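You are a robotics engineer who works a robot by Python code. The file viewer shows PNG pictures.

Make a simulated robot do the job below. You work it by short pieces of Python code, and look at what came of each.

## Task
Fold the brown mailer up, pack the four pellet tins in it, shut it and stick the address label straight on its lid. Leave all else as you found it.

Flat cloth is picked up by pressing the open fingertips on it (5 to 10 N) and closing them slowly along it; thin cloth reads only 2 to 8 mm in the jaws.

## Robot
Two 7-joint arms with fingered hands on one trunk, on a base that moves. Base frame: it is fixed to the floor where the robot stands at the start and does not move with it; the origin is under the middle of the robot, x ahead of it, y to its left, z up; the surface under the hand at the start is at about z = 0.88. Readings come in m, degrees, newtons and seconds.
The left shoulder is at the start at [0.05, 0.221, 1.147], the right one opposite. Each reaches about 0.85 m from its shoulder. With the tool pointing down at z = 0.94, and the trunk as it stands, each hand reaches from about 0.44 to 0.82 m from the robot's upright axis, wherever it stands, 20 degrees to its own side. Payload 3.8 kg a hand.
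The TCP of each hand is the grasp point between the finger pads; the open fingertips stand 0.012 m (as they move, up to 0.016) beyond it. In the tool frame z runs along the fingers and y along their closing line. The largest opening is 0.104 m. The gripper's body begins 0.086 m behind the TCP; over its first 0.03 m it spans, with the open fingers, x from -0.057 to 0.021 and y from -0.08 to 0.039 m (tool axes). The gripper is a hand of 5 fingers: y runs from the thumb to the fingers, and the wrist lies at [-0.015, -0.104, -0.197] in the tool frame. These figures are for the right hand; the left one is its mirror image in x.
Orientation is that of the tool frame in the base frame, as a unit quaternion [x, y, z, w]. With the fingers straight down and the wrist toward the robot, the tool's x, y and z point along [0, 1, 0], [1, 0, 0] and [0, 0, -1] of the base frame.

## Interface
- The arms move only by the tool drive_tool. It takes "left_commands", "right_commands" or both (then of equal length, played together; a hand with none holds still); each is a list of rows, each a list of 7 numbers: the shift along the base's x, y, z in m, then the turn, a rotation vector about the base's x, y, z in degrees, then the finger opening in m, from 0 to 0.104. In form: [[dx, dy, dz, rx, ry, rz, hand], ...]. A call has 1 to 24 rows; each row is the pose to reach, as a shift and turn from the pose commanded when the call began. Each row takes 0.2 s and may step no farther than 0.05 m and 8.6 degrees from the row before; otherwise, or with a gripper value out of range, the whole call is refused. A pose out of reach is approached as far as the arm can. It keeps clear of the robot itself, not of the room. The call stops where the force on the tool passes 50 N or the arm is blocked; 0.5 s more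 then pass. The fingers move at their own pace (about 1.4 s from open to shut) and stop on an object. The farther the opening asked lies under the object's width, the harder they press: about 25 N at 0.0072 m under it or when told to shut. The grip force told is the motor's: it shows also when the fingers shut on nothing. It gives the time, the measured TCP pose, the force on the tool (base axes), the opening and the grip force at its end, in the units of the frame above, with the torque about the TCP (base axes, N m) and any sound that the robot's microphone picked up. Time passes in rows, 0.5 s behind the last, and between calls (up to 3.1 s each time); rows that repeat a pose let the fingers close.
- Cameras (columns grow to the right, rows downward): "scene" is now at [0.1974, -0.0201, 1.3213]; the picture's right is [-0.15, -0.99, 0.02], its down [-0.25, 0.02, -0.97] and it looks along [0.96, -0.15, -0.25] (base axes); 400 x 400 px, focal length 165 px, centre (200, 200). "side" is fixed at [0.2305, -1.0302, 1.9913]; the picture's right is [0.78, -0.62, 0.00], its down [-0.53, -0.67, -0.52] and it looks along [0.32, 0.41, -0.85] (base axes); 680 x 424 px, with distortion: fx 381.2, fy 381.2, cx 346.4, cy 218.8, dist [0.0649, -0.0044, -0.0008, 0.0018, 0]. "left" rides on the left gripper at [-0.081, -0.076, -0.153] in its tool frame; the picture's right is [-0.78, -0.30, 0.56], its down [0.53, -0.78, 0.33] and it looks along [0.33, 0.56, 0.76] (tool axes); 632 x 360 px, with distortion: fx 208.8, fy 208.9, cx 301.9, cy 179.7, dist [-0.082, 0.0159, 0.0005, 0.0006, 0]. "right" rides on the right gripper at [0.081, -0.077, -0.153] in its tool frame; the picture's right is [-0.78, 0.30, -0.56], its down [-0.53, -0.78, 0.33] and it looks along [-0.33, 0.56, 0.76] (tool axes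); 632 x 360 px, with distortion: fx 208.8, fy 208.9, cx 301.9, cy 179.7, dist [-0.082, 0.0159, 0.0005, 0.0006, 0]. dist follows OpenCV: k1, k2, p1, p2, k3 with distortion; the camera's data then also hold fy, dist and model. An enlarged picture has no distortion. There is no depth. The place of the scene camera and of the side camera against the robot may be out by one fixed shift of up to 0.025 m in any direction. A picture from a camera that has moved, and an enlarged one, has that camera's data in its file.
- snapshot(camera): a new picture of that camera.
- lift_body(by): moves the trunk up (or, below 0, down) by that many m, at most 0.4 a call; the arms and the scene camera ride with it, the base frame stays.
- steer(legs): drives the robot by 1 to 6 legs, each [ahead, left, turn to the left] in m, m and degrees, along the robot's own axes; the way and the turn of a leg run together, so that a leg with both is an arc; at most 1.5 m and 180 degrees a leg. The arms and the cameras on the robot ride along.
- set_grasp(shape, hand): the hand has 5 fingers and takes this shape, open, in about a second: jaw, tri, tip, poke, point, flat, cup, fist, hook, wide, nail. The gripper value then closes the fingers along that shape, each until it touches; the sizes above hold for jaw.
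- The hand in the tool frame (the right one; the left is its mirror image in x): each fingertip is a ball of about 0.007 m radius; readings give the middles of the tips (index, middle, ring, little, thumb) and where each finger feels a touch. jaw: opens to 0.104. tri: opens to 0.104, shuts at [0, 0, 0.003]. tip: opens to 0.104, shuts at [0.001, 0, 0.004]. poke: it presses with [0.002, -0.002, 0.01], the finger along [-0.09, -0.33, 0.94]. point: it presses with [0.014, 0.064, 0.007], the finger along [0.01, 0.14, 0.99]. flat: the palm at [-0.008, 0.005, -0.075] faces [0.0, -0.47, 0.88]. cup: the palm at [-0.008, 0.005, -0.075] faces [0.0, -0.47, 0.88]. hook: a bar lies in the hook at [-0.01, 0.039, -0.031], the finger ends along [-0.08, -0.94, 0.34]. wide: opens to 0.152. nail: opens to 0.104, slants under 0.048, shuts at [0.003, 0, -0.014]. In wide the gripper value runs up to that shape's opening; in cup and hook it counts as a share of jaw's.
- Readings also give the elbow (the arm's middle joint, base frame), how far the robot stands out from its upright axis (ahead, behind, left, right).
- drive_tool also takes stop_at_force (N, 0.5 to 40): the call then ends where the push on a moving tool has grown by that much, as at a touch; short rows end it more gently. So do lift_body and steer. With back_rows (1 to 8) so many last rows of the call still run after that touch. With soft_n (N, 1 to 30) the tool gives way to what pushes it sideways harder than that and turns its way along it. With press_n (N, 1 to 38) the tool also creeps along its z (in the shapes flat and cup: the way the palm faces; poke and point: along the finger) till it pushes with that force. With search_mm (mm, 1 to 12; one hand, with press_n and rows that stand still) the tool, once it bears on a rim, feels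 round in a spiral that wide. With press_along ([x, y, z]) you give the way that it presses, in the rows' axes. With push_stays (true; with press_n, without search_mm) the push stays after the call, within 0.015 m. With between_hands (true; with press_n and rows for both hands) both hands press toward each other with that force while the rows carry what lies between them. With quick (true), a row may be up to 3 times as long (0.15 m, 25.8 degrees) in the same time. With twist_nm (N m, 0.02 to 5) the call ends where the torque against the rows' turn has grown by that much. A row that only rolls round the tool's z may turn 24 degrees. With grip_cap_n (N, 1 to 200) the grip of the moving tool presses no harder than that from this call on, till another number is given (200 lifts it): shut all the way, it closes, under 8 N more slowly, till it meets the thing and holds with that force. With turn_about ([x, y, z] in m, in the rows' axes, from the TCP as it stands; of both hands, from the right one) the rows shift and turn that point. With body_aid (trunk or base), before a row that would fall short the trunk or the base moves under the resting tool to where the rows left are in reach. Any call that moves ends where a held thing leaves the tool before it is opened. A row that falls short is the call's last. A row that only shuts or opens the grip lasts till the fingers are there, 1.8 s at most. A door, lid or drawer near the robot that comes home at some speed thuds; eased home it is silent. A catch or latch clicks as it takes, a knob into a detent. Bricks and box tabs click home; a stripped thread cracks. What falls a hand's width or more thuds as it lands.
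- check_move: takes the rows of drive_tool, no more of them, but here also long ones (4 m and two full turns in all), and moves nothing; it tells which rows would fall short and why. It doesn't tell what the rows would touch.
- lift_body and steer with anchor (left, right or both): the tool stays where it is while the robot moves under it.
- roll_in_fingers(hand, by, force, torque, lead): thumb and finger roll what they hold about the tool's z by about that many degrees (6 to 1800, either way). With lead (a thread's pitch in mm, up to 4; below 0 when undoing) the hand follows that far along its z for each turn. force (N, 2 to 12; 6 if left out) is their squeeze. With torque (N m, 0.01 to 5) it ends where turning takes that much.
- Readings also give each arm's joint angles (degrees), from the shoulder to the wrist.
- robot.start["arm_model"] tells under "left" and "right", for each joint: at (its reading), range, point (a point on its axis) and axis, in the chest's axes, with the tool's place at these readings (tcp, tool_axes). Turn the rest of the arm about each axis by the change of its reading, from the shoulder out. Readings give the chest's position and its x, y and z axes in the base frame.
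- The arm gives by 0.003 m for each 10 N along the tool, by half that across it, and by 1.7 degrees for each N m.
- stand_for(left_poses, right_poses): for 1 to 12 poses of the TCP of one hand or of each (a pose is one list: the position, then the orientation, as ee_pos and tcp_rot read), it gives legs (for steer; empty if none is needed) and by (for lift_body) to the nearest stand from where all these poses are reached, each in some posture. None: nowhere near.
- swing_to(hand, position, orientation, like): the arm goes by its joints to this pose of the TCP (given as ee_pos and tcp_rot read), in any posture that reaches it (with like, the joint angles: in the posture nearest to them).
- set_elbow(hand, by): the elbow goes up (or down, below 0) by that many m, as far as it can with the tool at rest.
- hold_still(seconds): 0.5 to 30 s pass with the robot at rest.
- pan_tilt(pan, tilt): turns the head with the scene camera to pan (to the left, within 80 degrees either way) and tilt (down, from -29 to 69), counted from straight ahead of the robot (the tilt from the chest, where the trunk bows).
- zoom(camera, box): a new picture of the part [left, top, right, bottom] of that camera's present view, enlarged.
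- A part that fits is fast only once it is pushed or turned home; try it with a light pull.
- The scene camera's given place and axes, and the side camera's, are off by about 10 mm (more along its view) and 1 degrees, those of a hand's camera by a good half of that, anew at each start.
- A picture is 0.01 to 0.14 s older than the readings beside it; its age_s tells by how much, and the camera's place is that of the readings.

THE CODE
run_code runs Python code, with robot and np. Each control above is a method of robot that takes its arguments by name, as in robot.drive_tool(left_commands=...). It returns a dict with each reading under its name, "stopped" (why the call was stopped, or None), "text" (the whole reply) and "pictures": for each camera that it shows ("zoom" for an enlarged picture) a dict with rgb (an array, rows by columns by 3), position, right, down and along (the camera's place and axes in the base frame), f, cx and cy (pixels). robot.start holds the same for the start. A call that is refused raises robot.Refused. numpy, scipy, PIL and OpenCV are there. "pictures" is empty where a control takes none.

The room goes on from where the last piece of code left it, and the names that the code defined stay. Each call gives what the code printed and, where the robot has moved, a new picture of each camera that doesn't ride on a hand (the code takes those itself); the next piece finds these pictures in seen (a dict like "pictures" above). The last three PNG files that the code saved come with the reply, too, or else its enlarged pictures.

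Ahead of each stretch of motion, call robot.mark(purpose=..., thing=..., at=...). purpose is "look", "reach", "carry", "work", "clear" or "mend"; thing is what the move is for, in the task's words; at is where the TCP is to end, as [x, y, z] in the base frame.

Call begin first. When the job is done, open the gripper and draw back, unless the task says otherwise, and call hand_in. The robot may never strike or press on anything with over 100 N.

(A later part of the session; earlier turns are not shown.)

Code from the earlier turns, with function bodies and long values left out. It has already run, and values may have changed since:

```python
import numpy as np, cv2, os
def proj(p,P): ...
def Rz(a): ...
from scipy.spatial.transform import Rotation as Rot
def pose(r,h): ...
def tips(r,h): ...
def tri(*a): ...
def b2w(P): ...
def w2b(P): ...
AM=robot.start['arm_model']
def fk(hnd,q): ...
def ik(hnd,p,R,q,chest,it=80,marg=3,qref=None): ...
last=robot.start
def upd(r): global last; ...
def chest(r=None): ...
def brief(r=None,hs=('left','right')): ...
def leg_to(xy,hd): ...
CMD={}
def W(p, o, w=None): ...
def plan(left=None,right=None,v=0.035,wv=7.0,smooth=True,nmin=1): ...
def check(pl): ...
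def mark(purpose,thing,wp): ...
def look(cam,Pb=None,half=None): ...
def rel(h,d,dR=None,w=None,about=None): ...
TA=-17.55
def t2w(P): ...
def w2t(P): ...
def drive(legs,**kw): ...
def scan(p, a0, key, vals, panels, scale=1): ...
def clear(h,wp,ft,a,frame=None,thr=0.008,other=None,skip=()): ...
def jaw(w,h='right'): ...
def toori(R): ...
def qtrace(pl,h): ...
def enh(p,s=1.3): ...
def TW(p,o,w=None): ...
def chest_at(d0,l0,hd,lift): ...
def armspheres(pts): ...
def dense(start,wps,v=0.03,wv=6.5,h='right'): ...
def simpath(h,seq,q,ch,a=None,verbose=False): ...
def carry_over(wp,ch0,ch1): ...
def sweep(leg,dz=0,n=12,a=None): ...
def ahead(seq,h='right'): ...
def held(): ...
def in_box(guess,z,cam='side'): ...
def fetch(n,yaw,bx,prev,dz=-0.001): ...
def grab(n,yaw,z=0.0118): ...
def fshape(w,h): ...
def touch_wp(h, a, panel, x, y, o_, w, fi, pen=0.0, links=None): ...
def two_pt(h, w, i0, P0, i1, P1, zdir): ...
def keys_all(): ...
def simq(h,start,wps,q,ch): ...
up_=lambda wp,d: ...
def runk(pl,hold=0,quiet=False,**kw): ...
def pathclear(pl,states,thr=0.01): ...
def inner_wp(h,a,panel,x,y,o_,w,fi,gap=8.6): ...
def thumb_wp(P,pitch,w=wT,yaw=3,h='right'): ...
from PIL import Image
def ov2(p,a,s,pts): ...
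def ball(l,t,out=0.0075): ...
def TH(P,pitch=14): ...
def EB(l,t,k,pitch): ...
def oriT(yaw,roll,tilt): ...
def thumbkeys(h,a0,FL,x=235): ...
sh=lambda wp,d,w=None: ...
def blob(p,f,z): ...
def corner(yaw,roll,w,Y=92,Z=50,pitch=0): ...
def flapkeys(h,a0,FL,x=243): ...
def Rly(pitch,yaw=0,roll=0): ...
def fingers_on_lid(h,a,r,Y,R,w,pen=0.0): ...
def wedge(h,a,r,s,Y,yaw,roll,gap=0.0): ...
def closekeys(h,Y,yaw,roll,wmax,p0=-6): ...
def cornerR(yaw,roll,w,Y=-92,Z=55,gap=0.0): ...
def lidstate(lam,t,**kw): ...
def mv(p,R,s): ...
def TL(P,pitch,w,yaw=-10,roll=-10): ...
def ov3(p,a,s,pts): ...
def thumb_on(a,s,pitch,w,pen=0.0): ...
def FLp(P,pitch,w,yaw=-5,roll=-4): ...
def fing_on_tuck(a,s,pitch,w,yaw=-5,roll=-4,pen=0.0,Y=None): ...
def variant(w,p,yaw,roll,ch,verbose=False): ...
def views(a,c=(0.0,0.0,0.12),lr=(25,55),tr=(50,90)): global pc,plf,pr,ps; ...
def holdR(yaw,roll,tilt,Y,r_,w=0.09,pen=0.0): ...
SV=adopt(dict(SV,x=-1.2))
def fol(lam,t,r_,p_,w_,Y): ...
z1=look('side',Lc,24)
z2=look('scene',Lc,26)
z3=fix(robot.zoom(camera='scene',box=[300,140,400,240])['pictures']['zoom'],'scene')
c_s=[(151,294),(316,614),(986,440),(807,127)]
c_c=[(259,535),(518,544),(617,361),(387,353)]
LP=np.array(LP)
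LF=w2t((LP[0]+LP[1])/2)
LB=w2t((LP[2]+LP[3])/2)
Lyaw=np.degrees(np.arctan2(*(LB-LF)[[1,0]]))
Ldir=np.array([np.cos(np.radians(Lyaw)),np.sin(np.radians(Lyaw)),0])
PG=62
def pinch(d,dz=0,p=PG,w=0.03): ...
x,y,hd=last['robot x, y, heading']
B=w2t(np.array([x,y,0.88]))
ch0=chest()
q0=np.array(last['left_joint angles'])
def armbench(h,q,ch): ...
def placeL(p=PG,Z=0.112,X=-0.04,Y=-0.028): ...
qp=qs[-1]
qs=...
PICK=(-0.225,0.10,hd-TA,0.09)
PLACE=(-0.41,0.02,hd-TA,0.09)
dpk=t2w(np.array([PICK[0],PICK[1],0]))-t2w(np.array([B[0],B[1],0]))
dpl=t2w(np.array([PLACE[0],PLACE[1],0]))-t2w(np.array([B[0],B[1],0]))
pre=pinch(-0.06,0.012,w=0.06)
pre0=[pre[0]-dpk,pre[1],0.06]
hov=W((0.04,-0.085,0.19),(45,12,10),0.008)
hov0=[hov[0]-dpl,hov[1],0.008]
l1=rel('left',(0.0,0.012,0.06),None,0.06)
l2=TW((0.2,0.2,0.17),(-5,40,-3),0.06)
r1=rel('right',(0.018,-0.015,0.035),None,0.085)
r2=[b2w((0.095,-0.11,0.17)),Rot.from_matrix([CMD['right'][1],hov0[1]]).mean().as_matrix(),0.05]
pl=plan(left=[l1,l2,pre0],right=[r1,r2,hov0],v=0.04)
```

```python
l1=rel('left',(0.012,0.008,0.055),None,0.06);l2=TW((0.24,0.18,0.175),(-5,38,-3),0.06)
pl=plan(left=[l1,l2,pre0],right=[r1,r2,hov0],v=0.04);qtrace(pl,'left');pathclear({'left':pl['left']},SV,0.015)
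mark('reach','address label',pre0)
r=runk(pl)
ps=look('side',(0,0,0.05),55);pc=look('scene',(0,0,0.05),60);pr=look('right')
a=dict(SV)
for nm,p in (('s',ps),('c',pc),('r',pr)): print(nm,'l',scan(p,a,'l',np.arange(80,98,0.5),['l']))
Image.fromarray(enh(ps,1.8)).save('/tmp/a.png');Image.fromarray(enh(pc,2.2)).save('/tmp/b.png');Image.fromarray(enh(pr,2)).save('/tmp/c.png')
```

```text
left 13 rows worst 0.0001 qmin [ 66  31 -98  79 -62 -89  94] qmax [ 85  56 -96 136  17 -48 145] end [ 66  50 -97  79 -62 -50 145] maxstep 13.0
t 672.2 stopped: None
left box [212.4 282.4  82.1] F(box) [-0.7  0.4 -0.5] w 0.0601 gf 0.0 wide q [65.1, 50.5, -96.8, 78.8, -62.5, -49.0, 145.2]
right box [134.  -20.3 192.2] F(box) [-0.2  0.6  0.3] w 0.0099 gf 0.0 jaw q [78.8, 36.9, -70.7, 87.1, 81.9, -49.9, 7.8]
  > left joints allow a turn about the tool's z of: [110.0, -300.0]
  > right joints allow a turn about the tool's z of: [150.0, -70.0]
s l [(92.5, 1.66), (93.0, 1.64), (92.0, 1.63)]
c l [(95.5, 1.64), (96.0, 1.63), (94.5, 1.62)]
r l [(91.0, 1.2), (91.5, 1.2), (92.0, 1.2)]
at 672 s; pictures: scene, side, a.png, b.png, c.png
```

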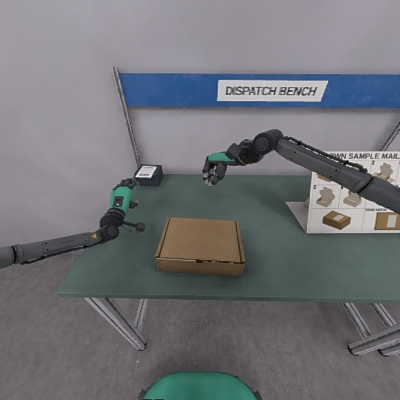

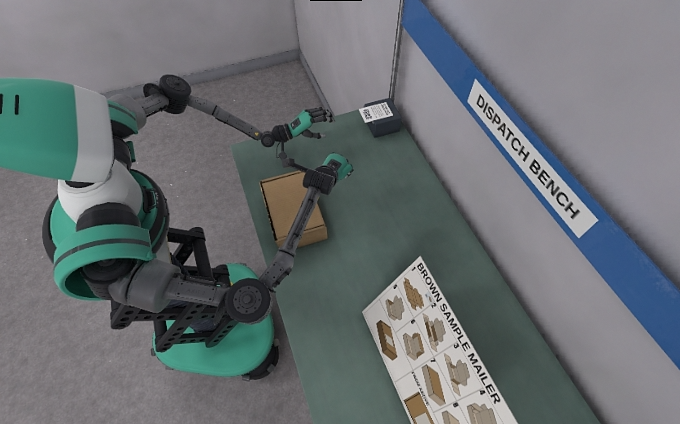

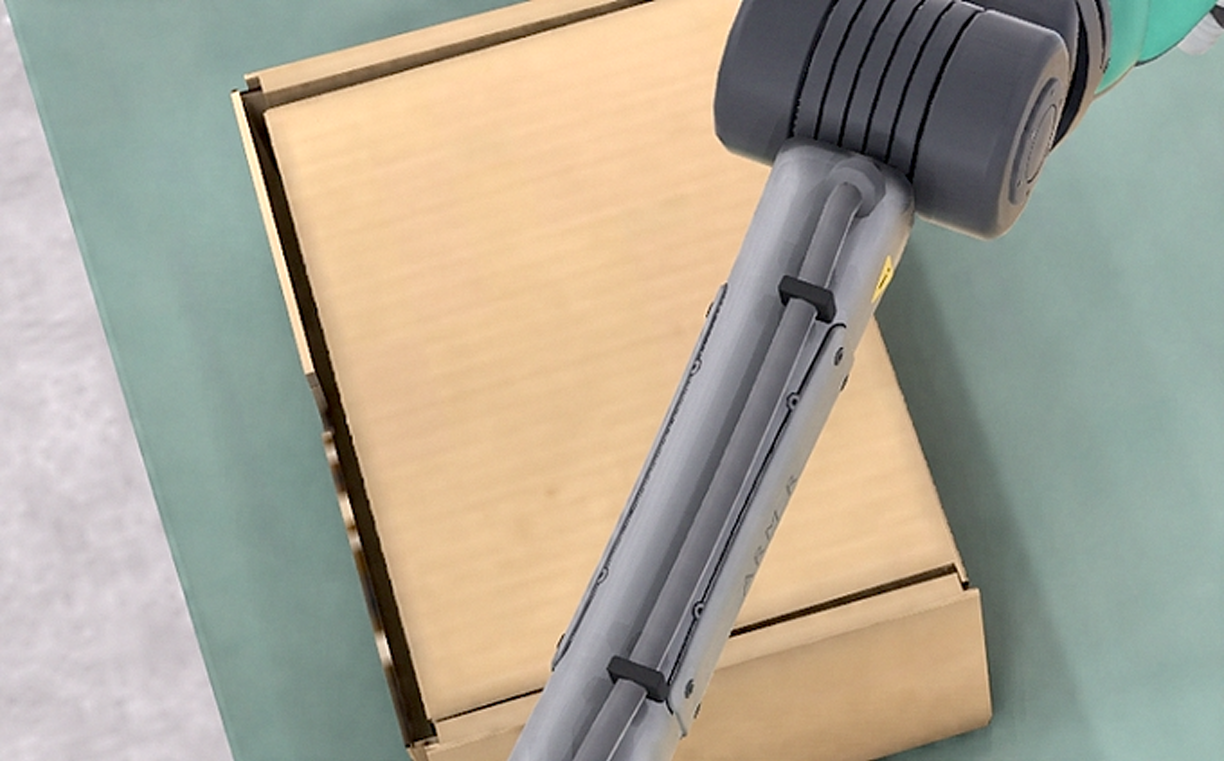

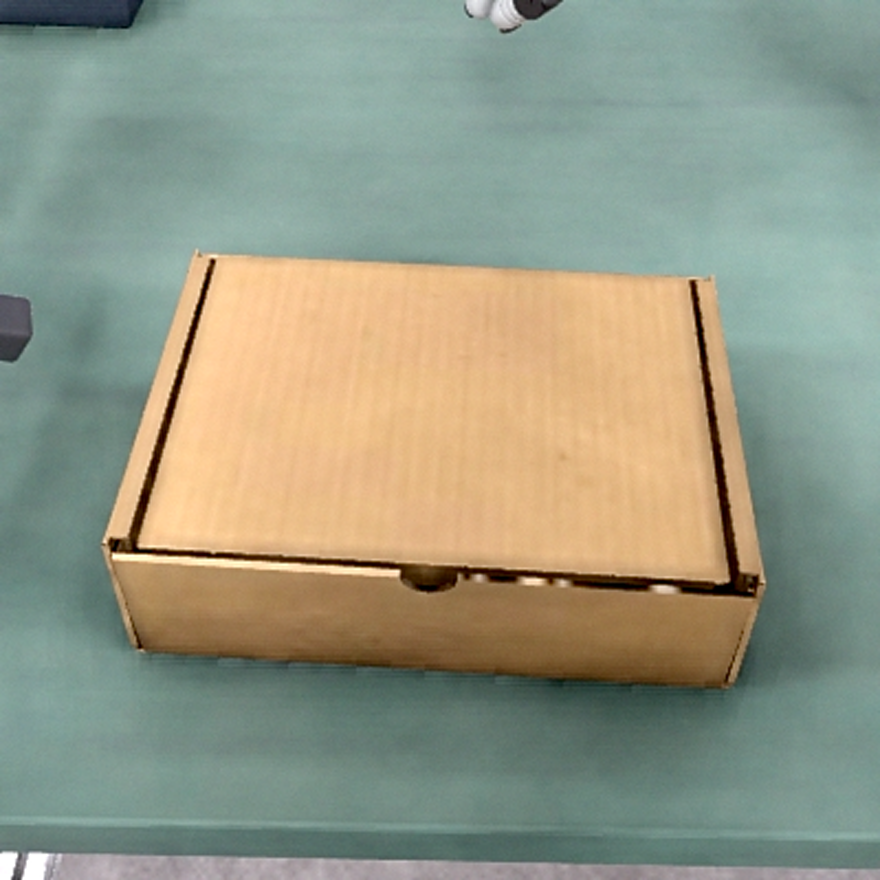

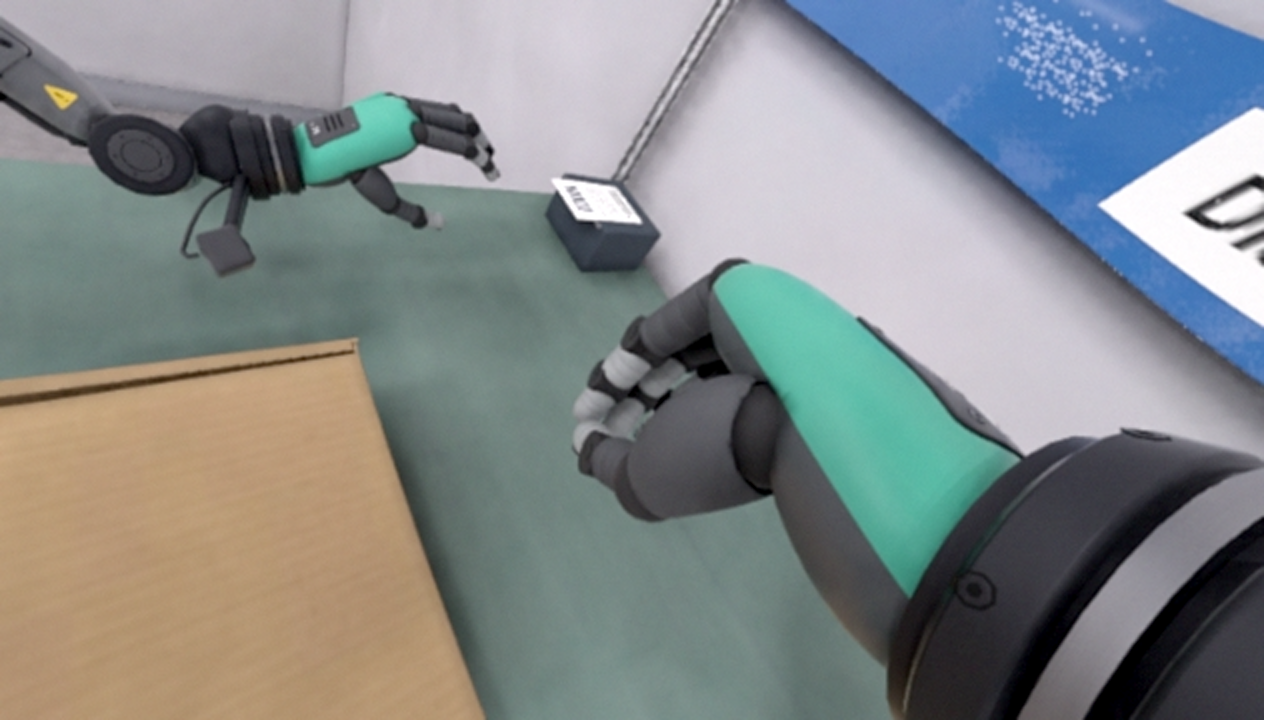

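```python
PSbox,PCbox,PRbox=ps,pc,pr
x,y,hd=last['robot x, y, heading'];leg=leg_to(t2w(np.array([PICK[0],PICK[1],0])),hd);print(np.round(leg,3));sweep(leg)
mark('reach','address label',pre)
r=upd(robot.set_grasp(shape='tri',hand='left'));print(r['left_fingertips'],r['left_gripper_width'])
r=drive([leg]);brief();print(w2t(np.array([*last['robot x, y, heading'][:2],0.88])),last['robot x, y, heading'][2]-TA,np.round(w2t(pose(last,'left')[0])*1000,1),CMD['left'][2],CMD['right'][2])
Lc=w2b(t2w(LF))
z1=look('side',Lc,36);z2=look('scene',Lc,36);plf=look('left');pr=look('right')
def ovl(p,s,polys,pts=()):
    im=enh(p,s)
    for P in polys:
        Q=np.vstack([np.linspace(P[i],P[(i+1)%len(P)],8) for i in range(len(P))]);uv=proj(p,Q)*s-0.5
        cv2.polylines(im,[np.round(uv*16).astype(np.int32)],True,(255,0,0),1,cv2.LINE_AA,4)
    for P in pts:
        uv=proj(p,np.array([P]))[0]*s-0.5;d=(P-p['position'])@p['along']
        if d>0.03: cv2.circle(im,(int(round(uv[0])),int(round(uv[1]))),int(round(0.007/d*p['f']*s)),(255,255,0),1,cv2.LINE_AA)
    return im
TP=tips(last,'left')[[0,1,4]]
Image.fromarray(ovl(z1,1.6,[LP],TP)).save('/tmp/a.png');Image.fromarray(ovl(z2,2,[LP],TP)).save('/tmp/b.png');Image.fromarray(np.vstack([ovl(plf,1.8,[LP],TP),ovl(pr,1.8,[LP],TP)])).save('/tmp/c.png')
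```

```text
[0.086 0.017 0.   ]
right stand,box,bench [213.  95. 173.]
left stand,box,bench [583.  57.  32.]
trunk to edge, axis to legs [ 89. 435.]
[[-0.0099, 0.0571, 0.003], [0.0085, 0.0591, 0.0038], [0.0262, -0.0077, -0.053], [0.0371, -0.0092, -0.0582], [0.0002, -0.0591, 0.002]] 0.0986
t 674.6 stopped: None
left box [294.2 301.6  84.7] F(box) [0.  0.2 0.5] w 0.1036 gf 0.0 tri q [65.1, 50.5, -96.8, 78.9, -62.3, -49.0, 145.0]
right box [217.1  -0.  194.1] F(box) [ 0.3  0.2 -0.8] w 0.007 gf 0.0 jaw q [78.8, 37.0, -70.7, 87.2, 81.9, -49.8, 7.8]
[-0.2262  0.1001  0.0007] 0.6500000000000021 [444.2 379.4  84.7] 0.06 0.008
at 675 s; pictures: scene, side, a.png, b.png, c.png
```

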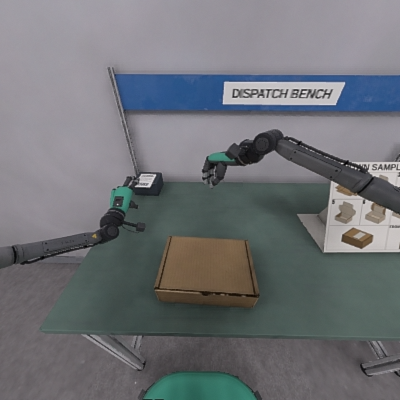

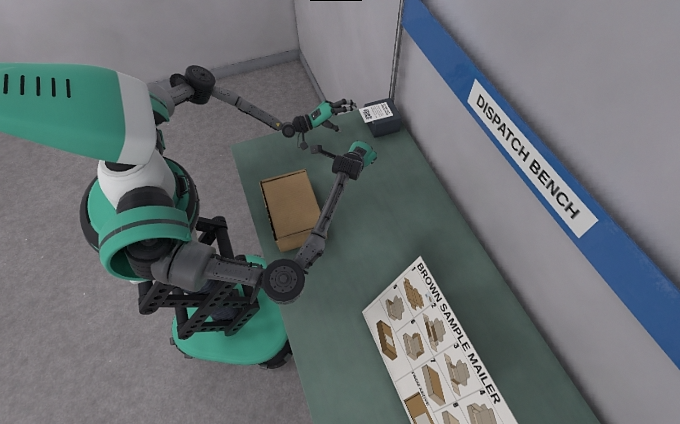

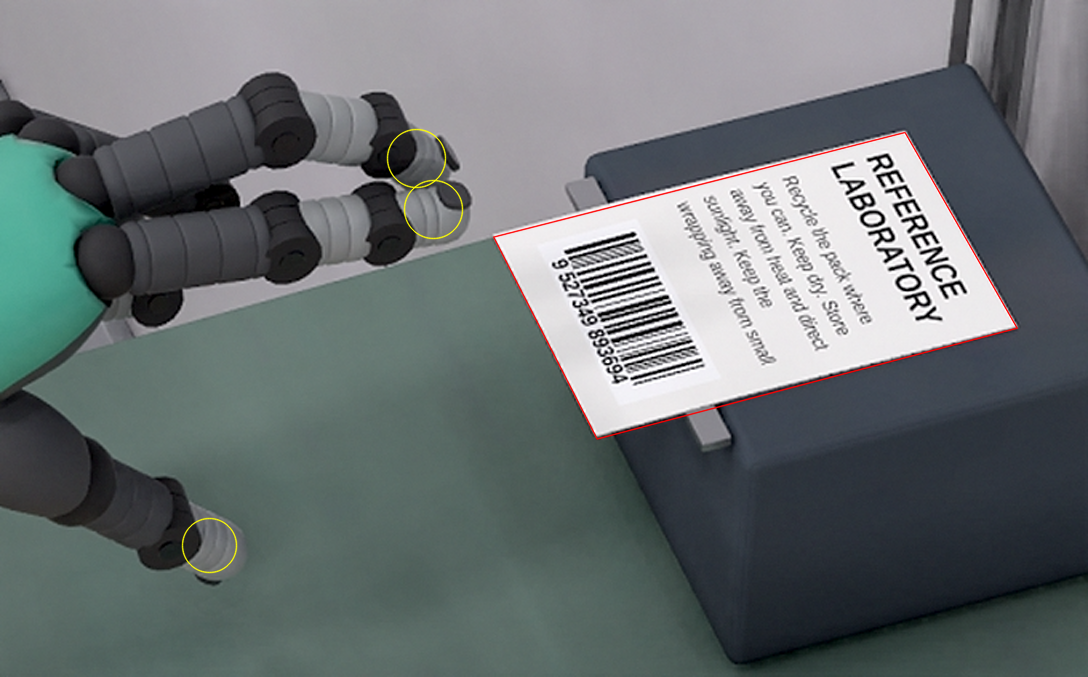

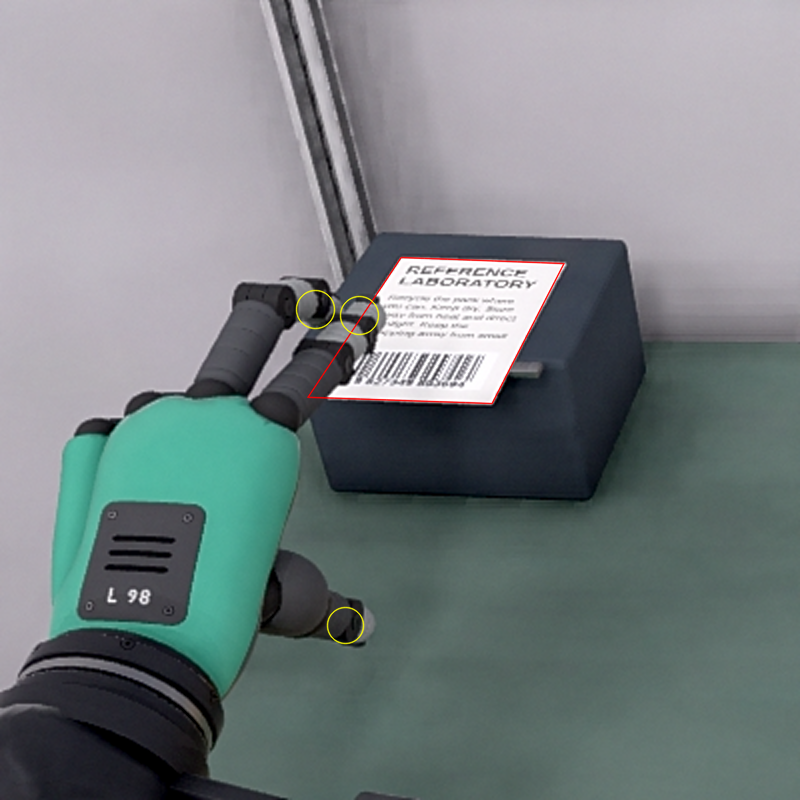

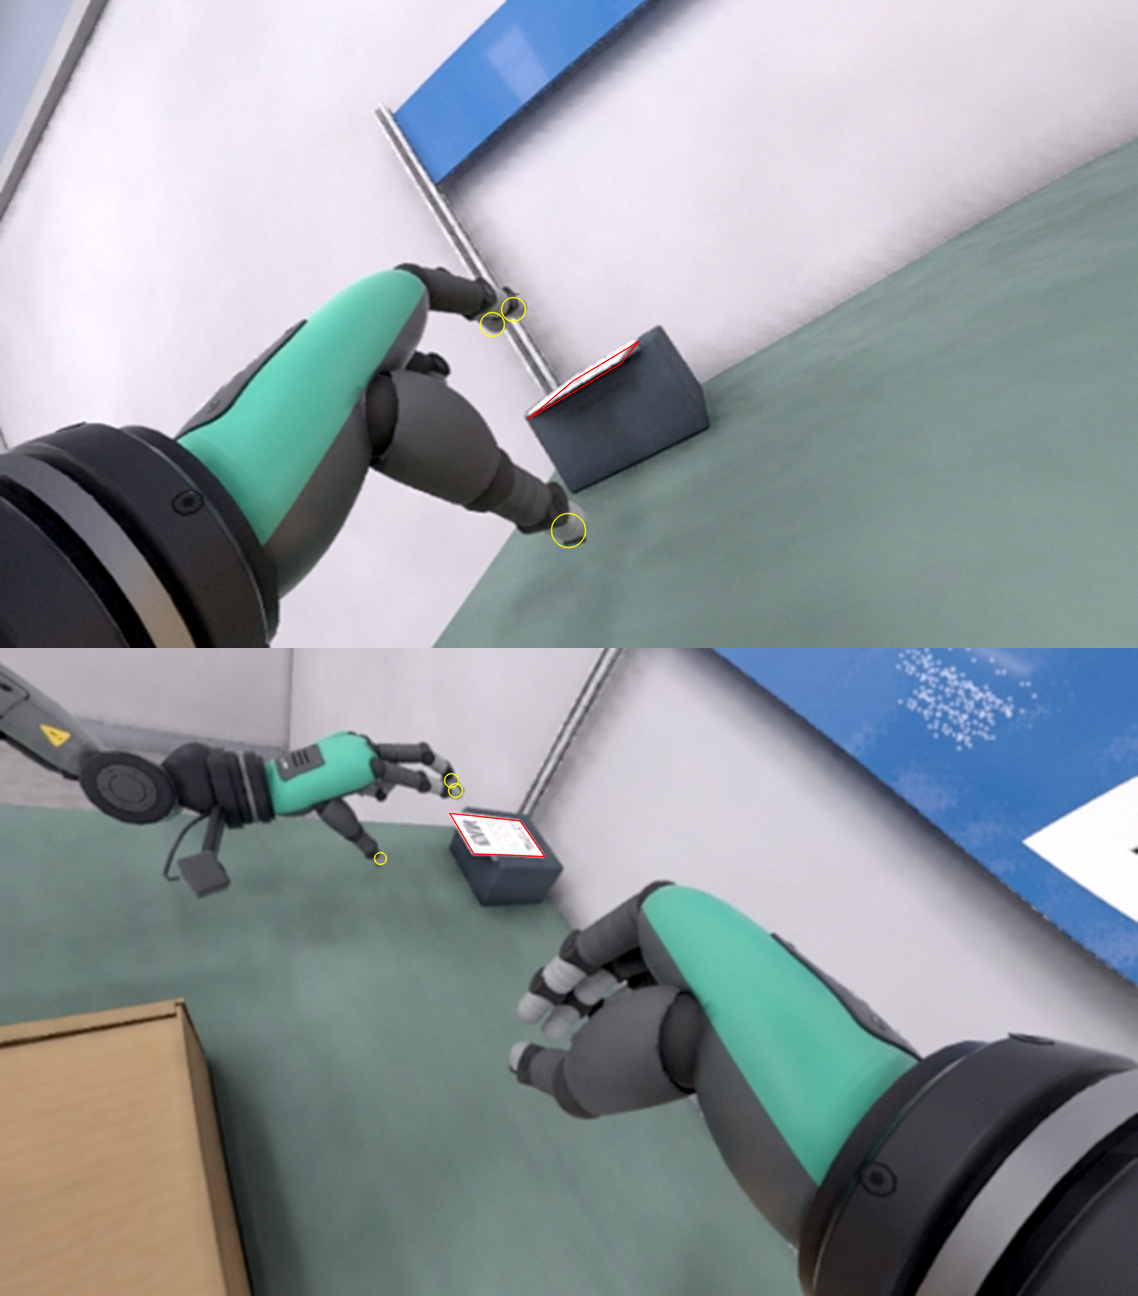

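```python
PG=63;CMD['left'][2]=0.104
g1=pinch(-0.03,0.004,PG,0.055);g2=pinch(0.0125,0.0014,PG,0.022)
pl=plan(left=[g1,g2],v=0.014);print(len(pl['left']),[round(s[2],3) for s in pl['left']]);qtrace(pl,'left')
mark('reach','address label',g2)
r=runk(pl)
print(np.round(w2t(tips(last,'left'))*1000,1),np.round(w2t(pose(last,'left')[0])*1000,1),np.round(w2t(g2[0])*1000,1),last['left_touch'])
z1=look('side',Lc,26);plf=look('left');z2=look('left',Lc,70);z3=look('right',Lc,50)
TP=tips(last,'left')[[0,1,4]]
Image.fromarray(ovl(z1,1.6,[LP],TP)).save('/tmp/a.png');Image.fromarray(ovl(z2,1.8,[LP],TP)).save('/tmp/b.png');Image.fromarray(ovl(z3,1.8,[LP],TP)).save('/tmp/c.png')
```

```text
7 [0.09, 0.077, 0.063, 0.051, 0.042, 0.032, 0.022]
left 7 rows worst 0.0002 qmin [ 65  33 -98  50 -70 -49 146] qmax [ 67  49 -97  76 -63 -44 160] end [ 67  33 -98  50 -70 -44 160] maxstep 6.0
t 676.5 stopped: None
left box [374.9 302.6  72.3] F(box) [-0.5 -0.1 -0.3] w 0.0255 gf 4.1 tri q [66.0, 32.8, -96.1, 48.5, -71.7, -43.3, 160.6]
  > left joints allow a turn about the tool's z of: [40.0, -220.0]
Traceback (most recent call last):
  File "code294", line 6, in <module>
    print(np.round(w2t(tips(last,'left'))*1000,1),np.round(w2t(pose(last,'left')[0])*1000,1),np.round(w2t(g2[0])*1000,1),last['left_touch'])
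                                                                                                                         ~~~~^^^^^^^^^^^^^^
KeyError: 'left_touch'
at 677 s; pictures: scene, side
```

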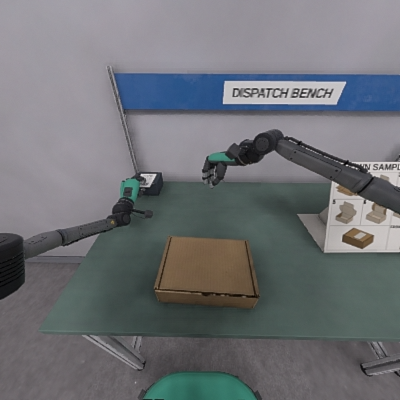

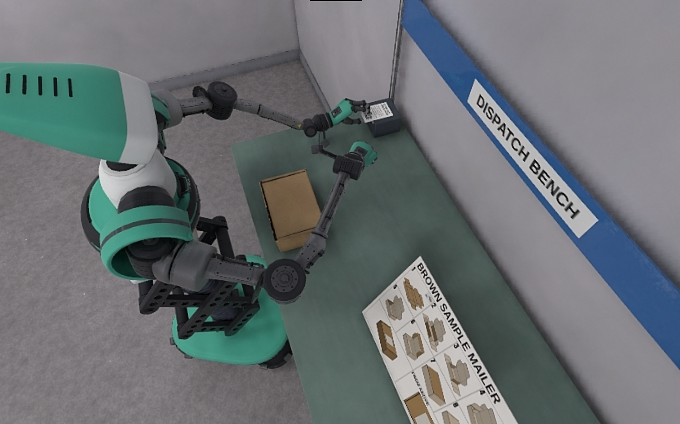

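```python
print(np.round(w2t(tips(last,'left'))*1000,1),np.round(w2t(pose(last,'left')[0])*1000,1),np.round(w2t(g2[0])*1000,1),toori(Rz(-TA)@pose(last,'left')[1]))
z1=look('side',Lc,26);plf=look('left');z2=look('left',Lc,70);z3=look('right',Lc,50)
TP=tips(last,'left')[[0,1,4]]
Image.fromarray(ovl(z1,1.6,[LP],TP)).save('/tmp/a.png');Image.fromarray(ovl(z2,1.8,[LP],TP)).save('/tmp/b.png');Image.fromarray(ovl(z3,1.8,[LP],TP)).save('/tmp/c.png')
```

```text
[[537.  368.   86.7]
 [537.7 386.4  88.5]
 [473.1 403.9  90.9]
 [467.7 416.2  93.1]
 [518.7 378.3  53.4]] [525.  377.8  72.3] [520.9 376.9  75.1] [-2. 63. -0.]
at 677 s; pictures: a.png, b.png, c.png
```

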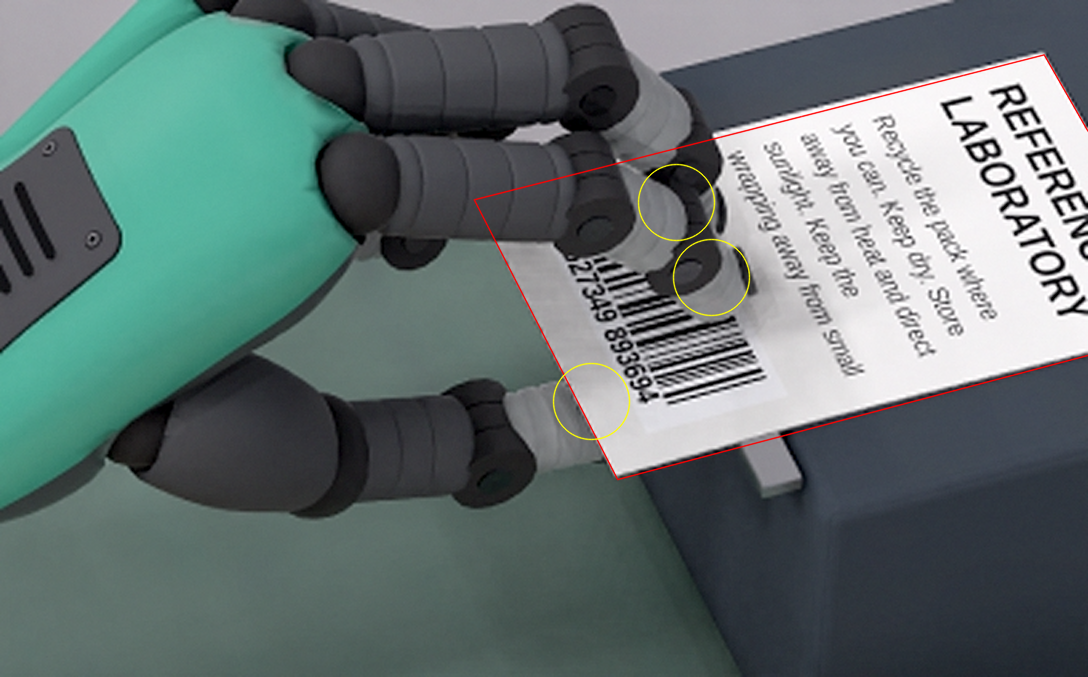

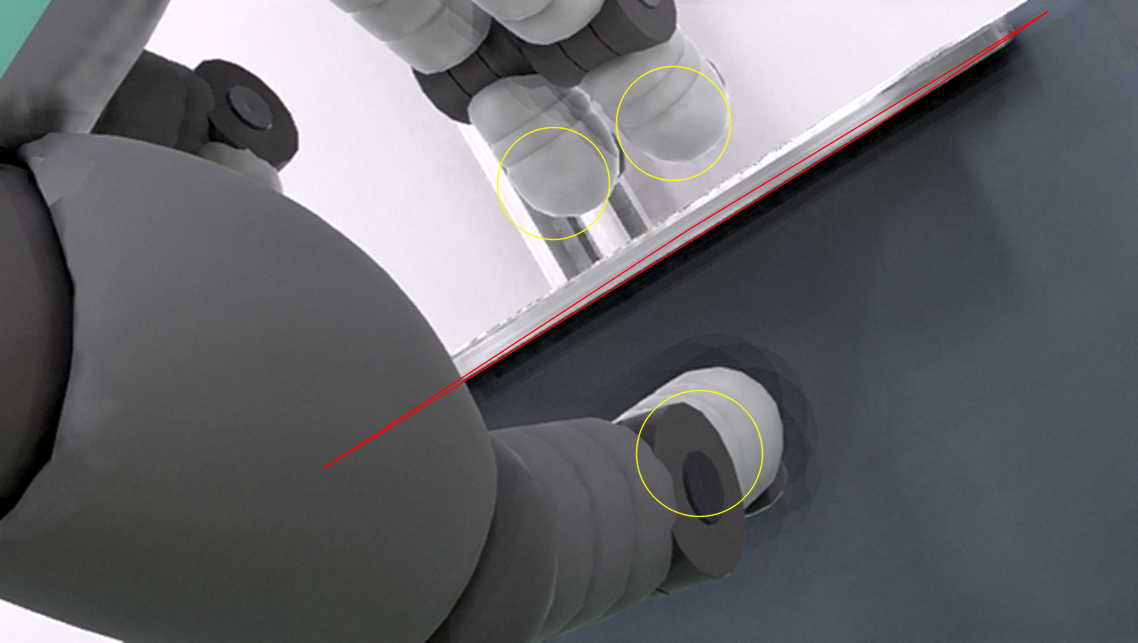

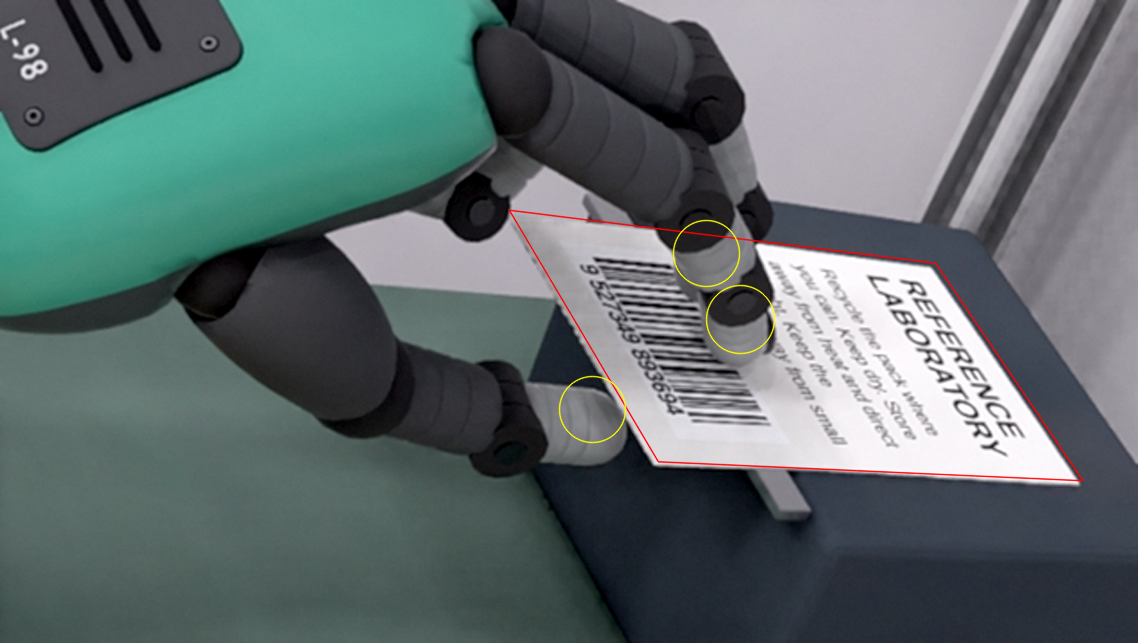

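```python
c=CMD['left'];g3=[c[0]+Rz(TA)@np.array([-0.003,0,0.0033]),c[1],0.016];g4=[g3[0],g3[1],0.0]
mark('reach','address label',g3)
r=runk({'left':[g3,g4,g4,g4]},grip_cap_n=10)
print(np.round(w2t(tips(last,'left'))*1000,1)[[0,1,4]],np.round(w2t(pose(last,'left')[0])*1000,1))
z1=look('side',Lc,26);z2=look('left',Lc,70);z3=look('right',Lc,50)
TP=tips(last,'left')[[0,1,4]]
Image.fromarray(ovl(z1,1.6,[LP],[])).save('/tmp/a.png');Image.fromarray(ovl(z2,1.8,[LP],[])).save('/tmp/b.png');Image.fromarray(ovl(z3,1.8,[LP],[])).save('/tmp/c.png')
```

```text
t 679.1 stopped: None
left box [371.2 301.8  77.7] F(box) [ 1.6 -0.2  4. ] w 0.0027 gf 10.2 tri q [66.0, 33.8, -95.6, 50.4, -70.9, -43.5, 159.1]
  > left_mean force: [1.09, 0.01, 3.17]
  > left_touch: [[-0.0081, 0.0026, 0.0046], [0.0071, 0.0037, 0.0091], -, -, [-0.0006, -0.0006, -0.0019]]
  > right_mean force: [-0.05, -0.37, 0.06]
  > left joints allow a turn about the tool's z of: [60.0, -250.0]
[[527.  368.5  82.6]
 [529.1 386.2  83. ]
 [520.8 376.7  71.8]] [521.2 377.2  77.7]
at 679 s; pictures: scene, side, a.png, b.png, c.png
```

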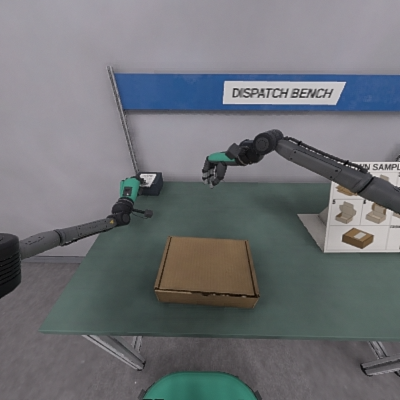

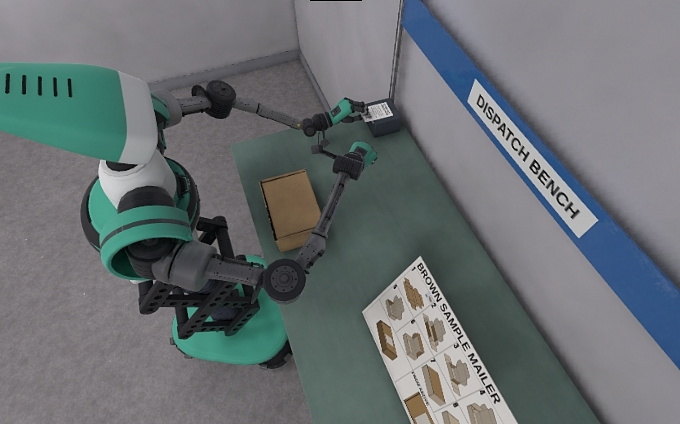

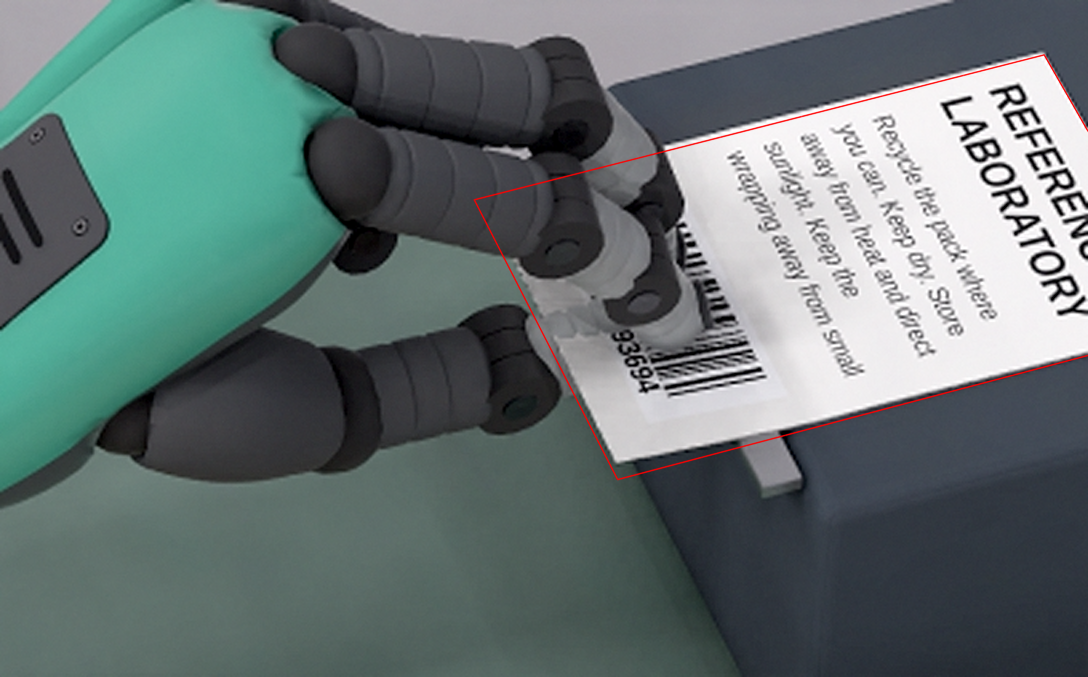

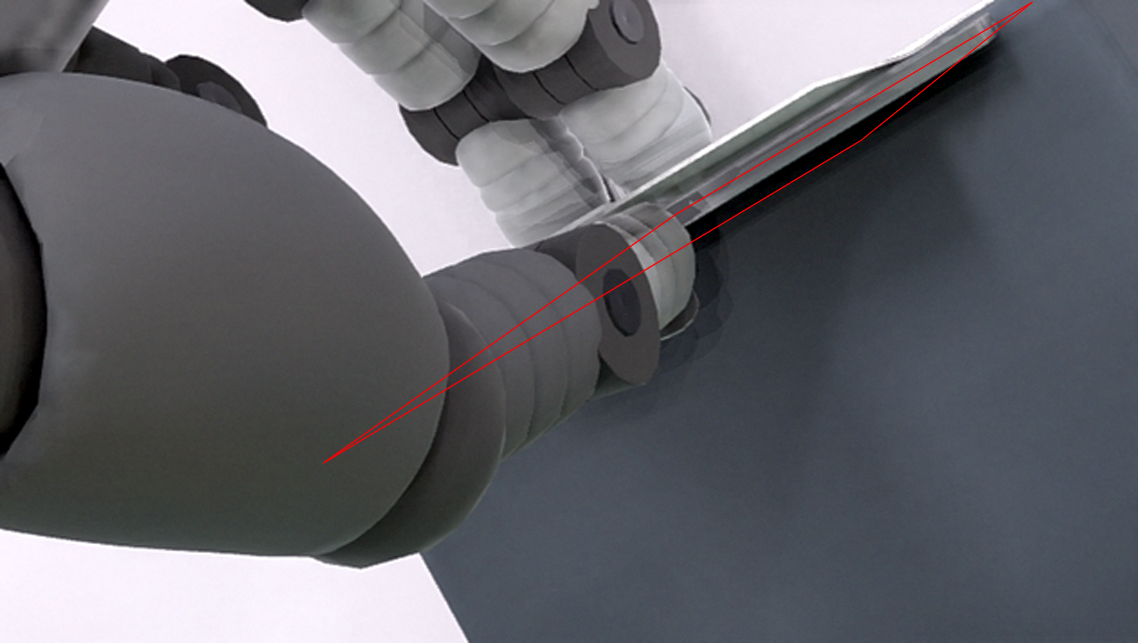

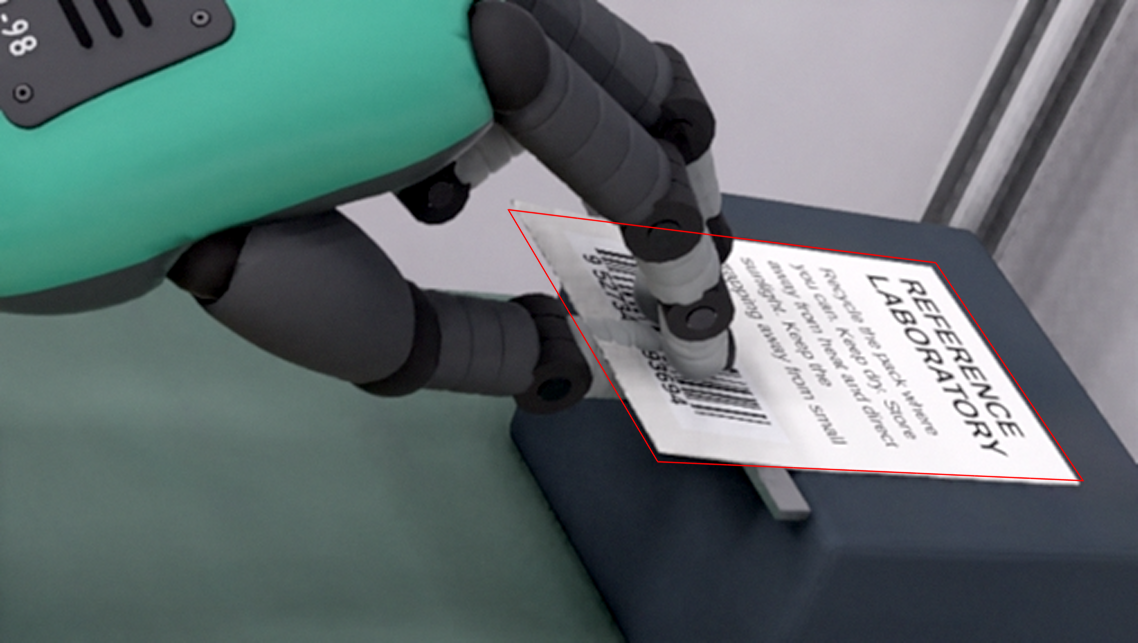

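```python
c=CMD['left'];T_=lambda d,dz:[c[0]+Rz(TA)@(Ldir*d+np.array([0,0,dz])),c[1],0.0]
pl=plan(left=[T_(0.002,0.018),T_(0.007,0.036),T_(0.011,0.05),T_(0.008,0.066)],v=0.009)
mark('carry','address label',pl['left'][-1])
r=runk(pl,stop_at_force=9)
print(np.round(w2t(pose(last,'left')[0])*1000,1))
Lc2=w2b(t2w(LF+[0.04,0,0.03]))
z1=look('side',Lc2,36);z2=look('left');z3=look('right',Lc2,70)
Image.fromarray(ovl(z1,1.6,[LP],[])).save('/tmp/a.png');Image.fromarray(ovl(z2,1.8,[],[])).save('/tmp/b.png');Image.fromarray(ovl(z3,1.8,[LP],[])).save('/tmp/c.png')
```

```text
Traceback (most recent call last):
  File "code297", line 3, in <module>
    mark('carry','address label',pl['left'][-1])
    ~~~~^^^^^^^^^^^^^^^^^^^^^^^^^^^^^^^^^^^^^^^^
  File "code19", line 63, in mark
    def mark(purpose,thing,wp): robot.mark(purpose=purpose,thing=thing,at=[float(x) for x in (wp[0] if isinstance(wp,list) and len(wp)==3 and hasattr(wp[0],'__len__') else wp)])
                                                                           ~~~~~^^^
TypeError: only length-1 arrays can be converted to Python scalars
at 679 s; pictures: none, as the robot has not moved
```

```python
mark('carry','address label',list(pl['left'][-1]))
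r=runk(pl,stop_at_force=9)
print(np.round(w2t(pose(last,'left')[0])*1000,1))
Lc2=w2b(t2w(LF+[0.04,0,0.03]))
z1=look('side',Lc2,36);z2=look('left');z3=look('right',Lc2,70)
Image.fromarray(ovl(z1,1.6,[LP],[])).save('/tmp/a.png');Image.fromarray(ovl(z2,1.8,[],[])).save('/tmp/b.png');Image.fromarray(ovl(z3,1.8,[LP],[])).save('/tmp/c.png')
```

```text
t 682.5 stopped: None
left box [378.9 302.2 143.5] F(box) [-1.1 -0.7 -0.2] w 0.0015 gf 10.1 tri q [72.2, 40.5, -94.1, 62.1, -62.8, -38.6, 149.1]
  > left_touch: [[-0.0093, 0.0018, 0.0029], [0.008, -0.0006, 0.0028], -, -, [0.0001, 0.0, 0.0019]]
  > left joints allow a turn about the tool's z of: [60.0, -210.0]
[528.9 377.3 143.5]
at 683 s; pictures: scene, side, a.png, b.png, c.png
```

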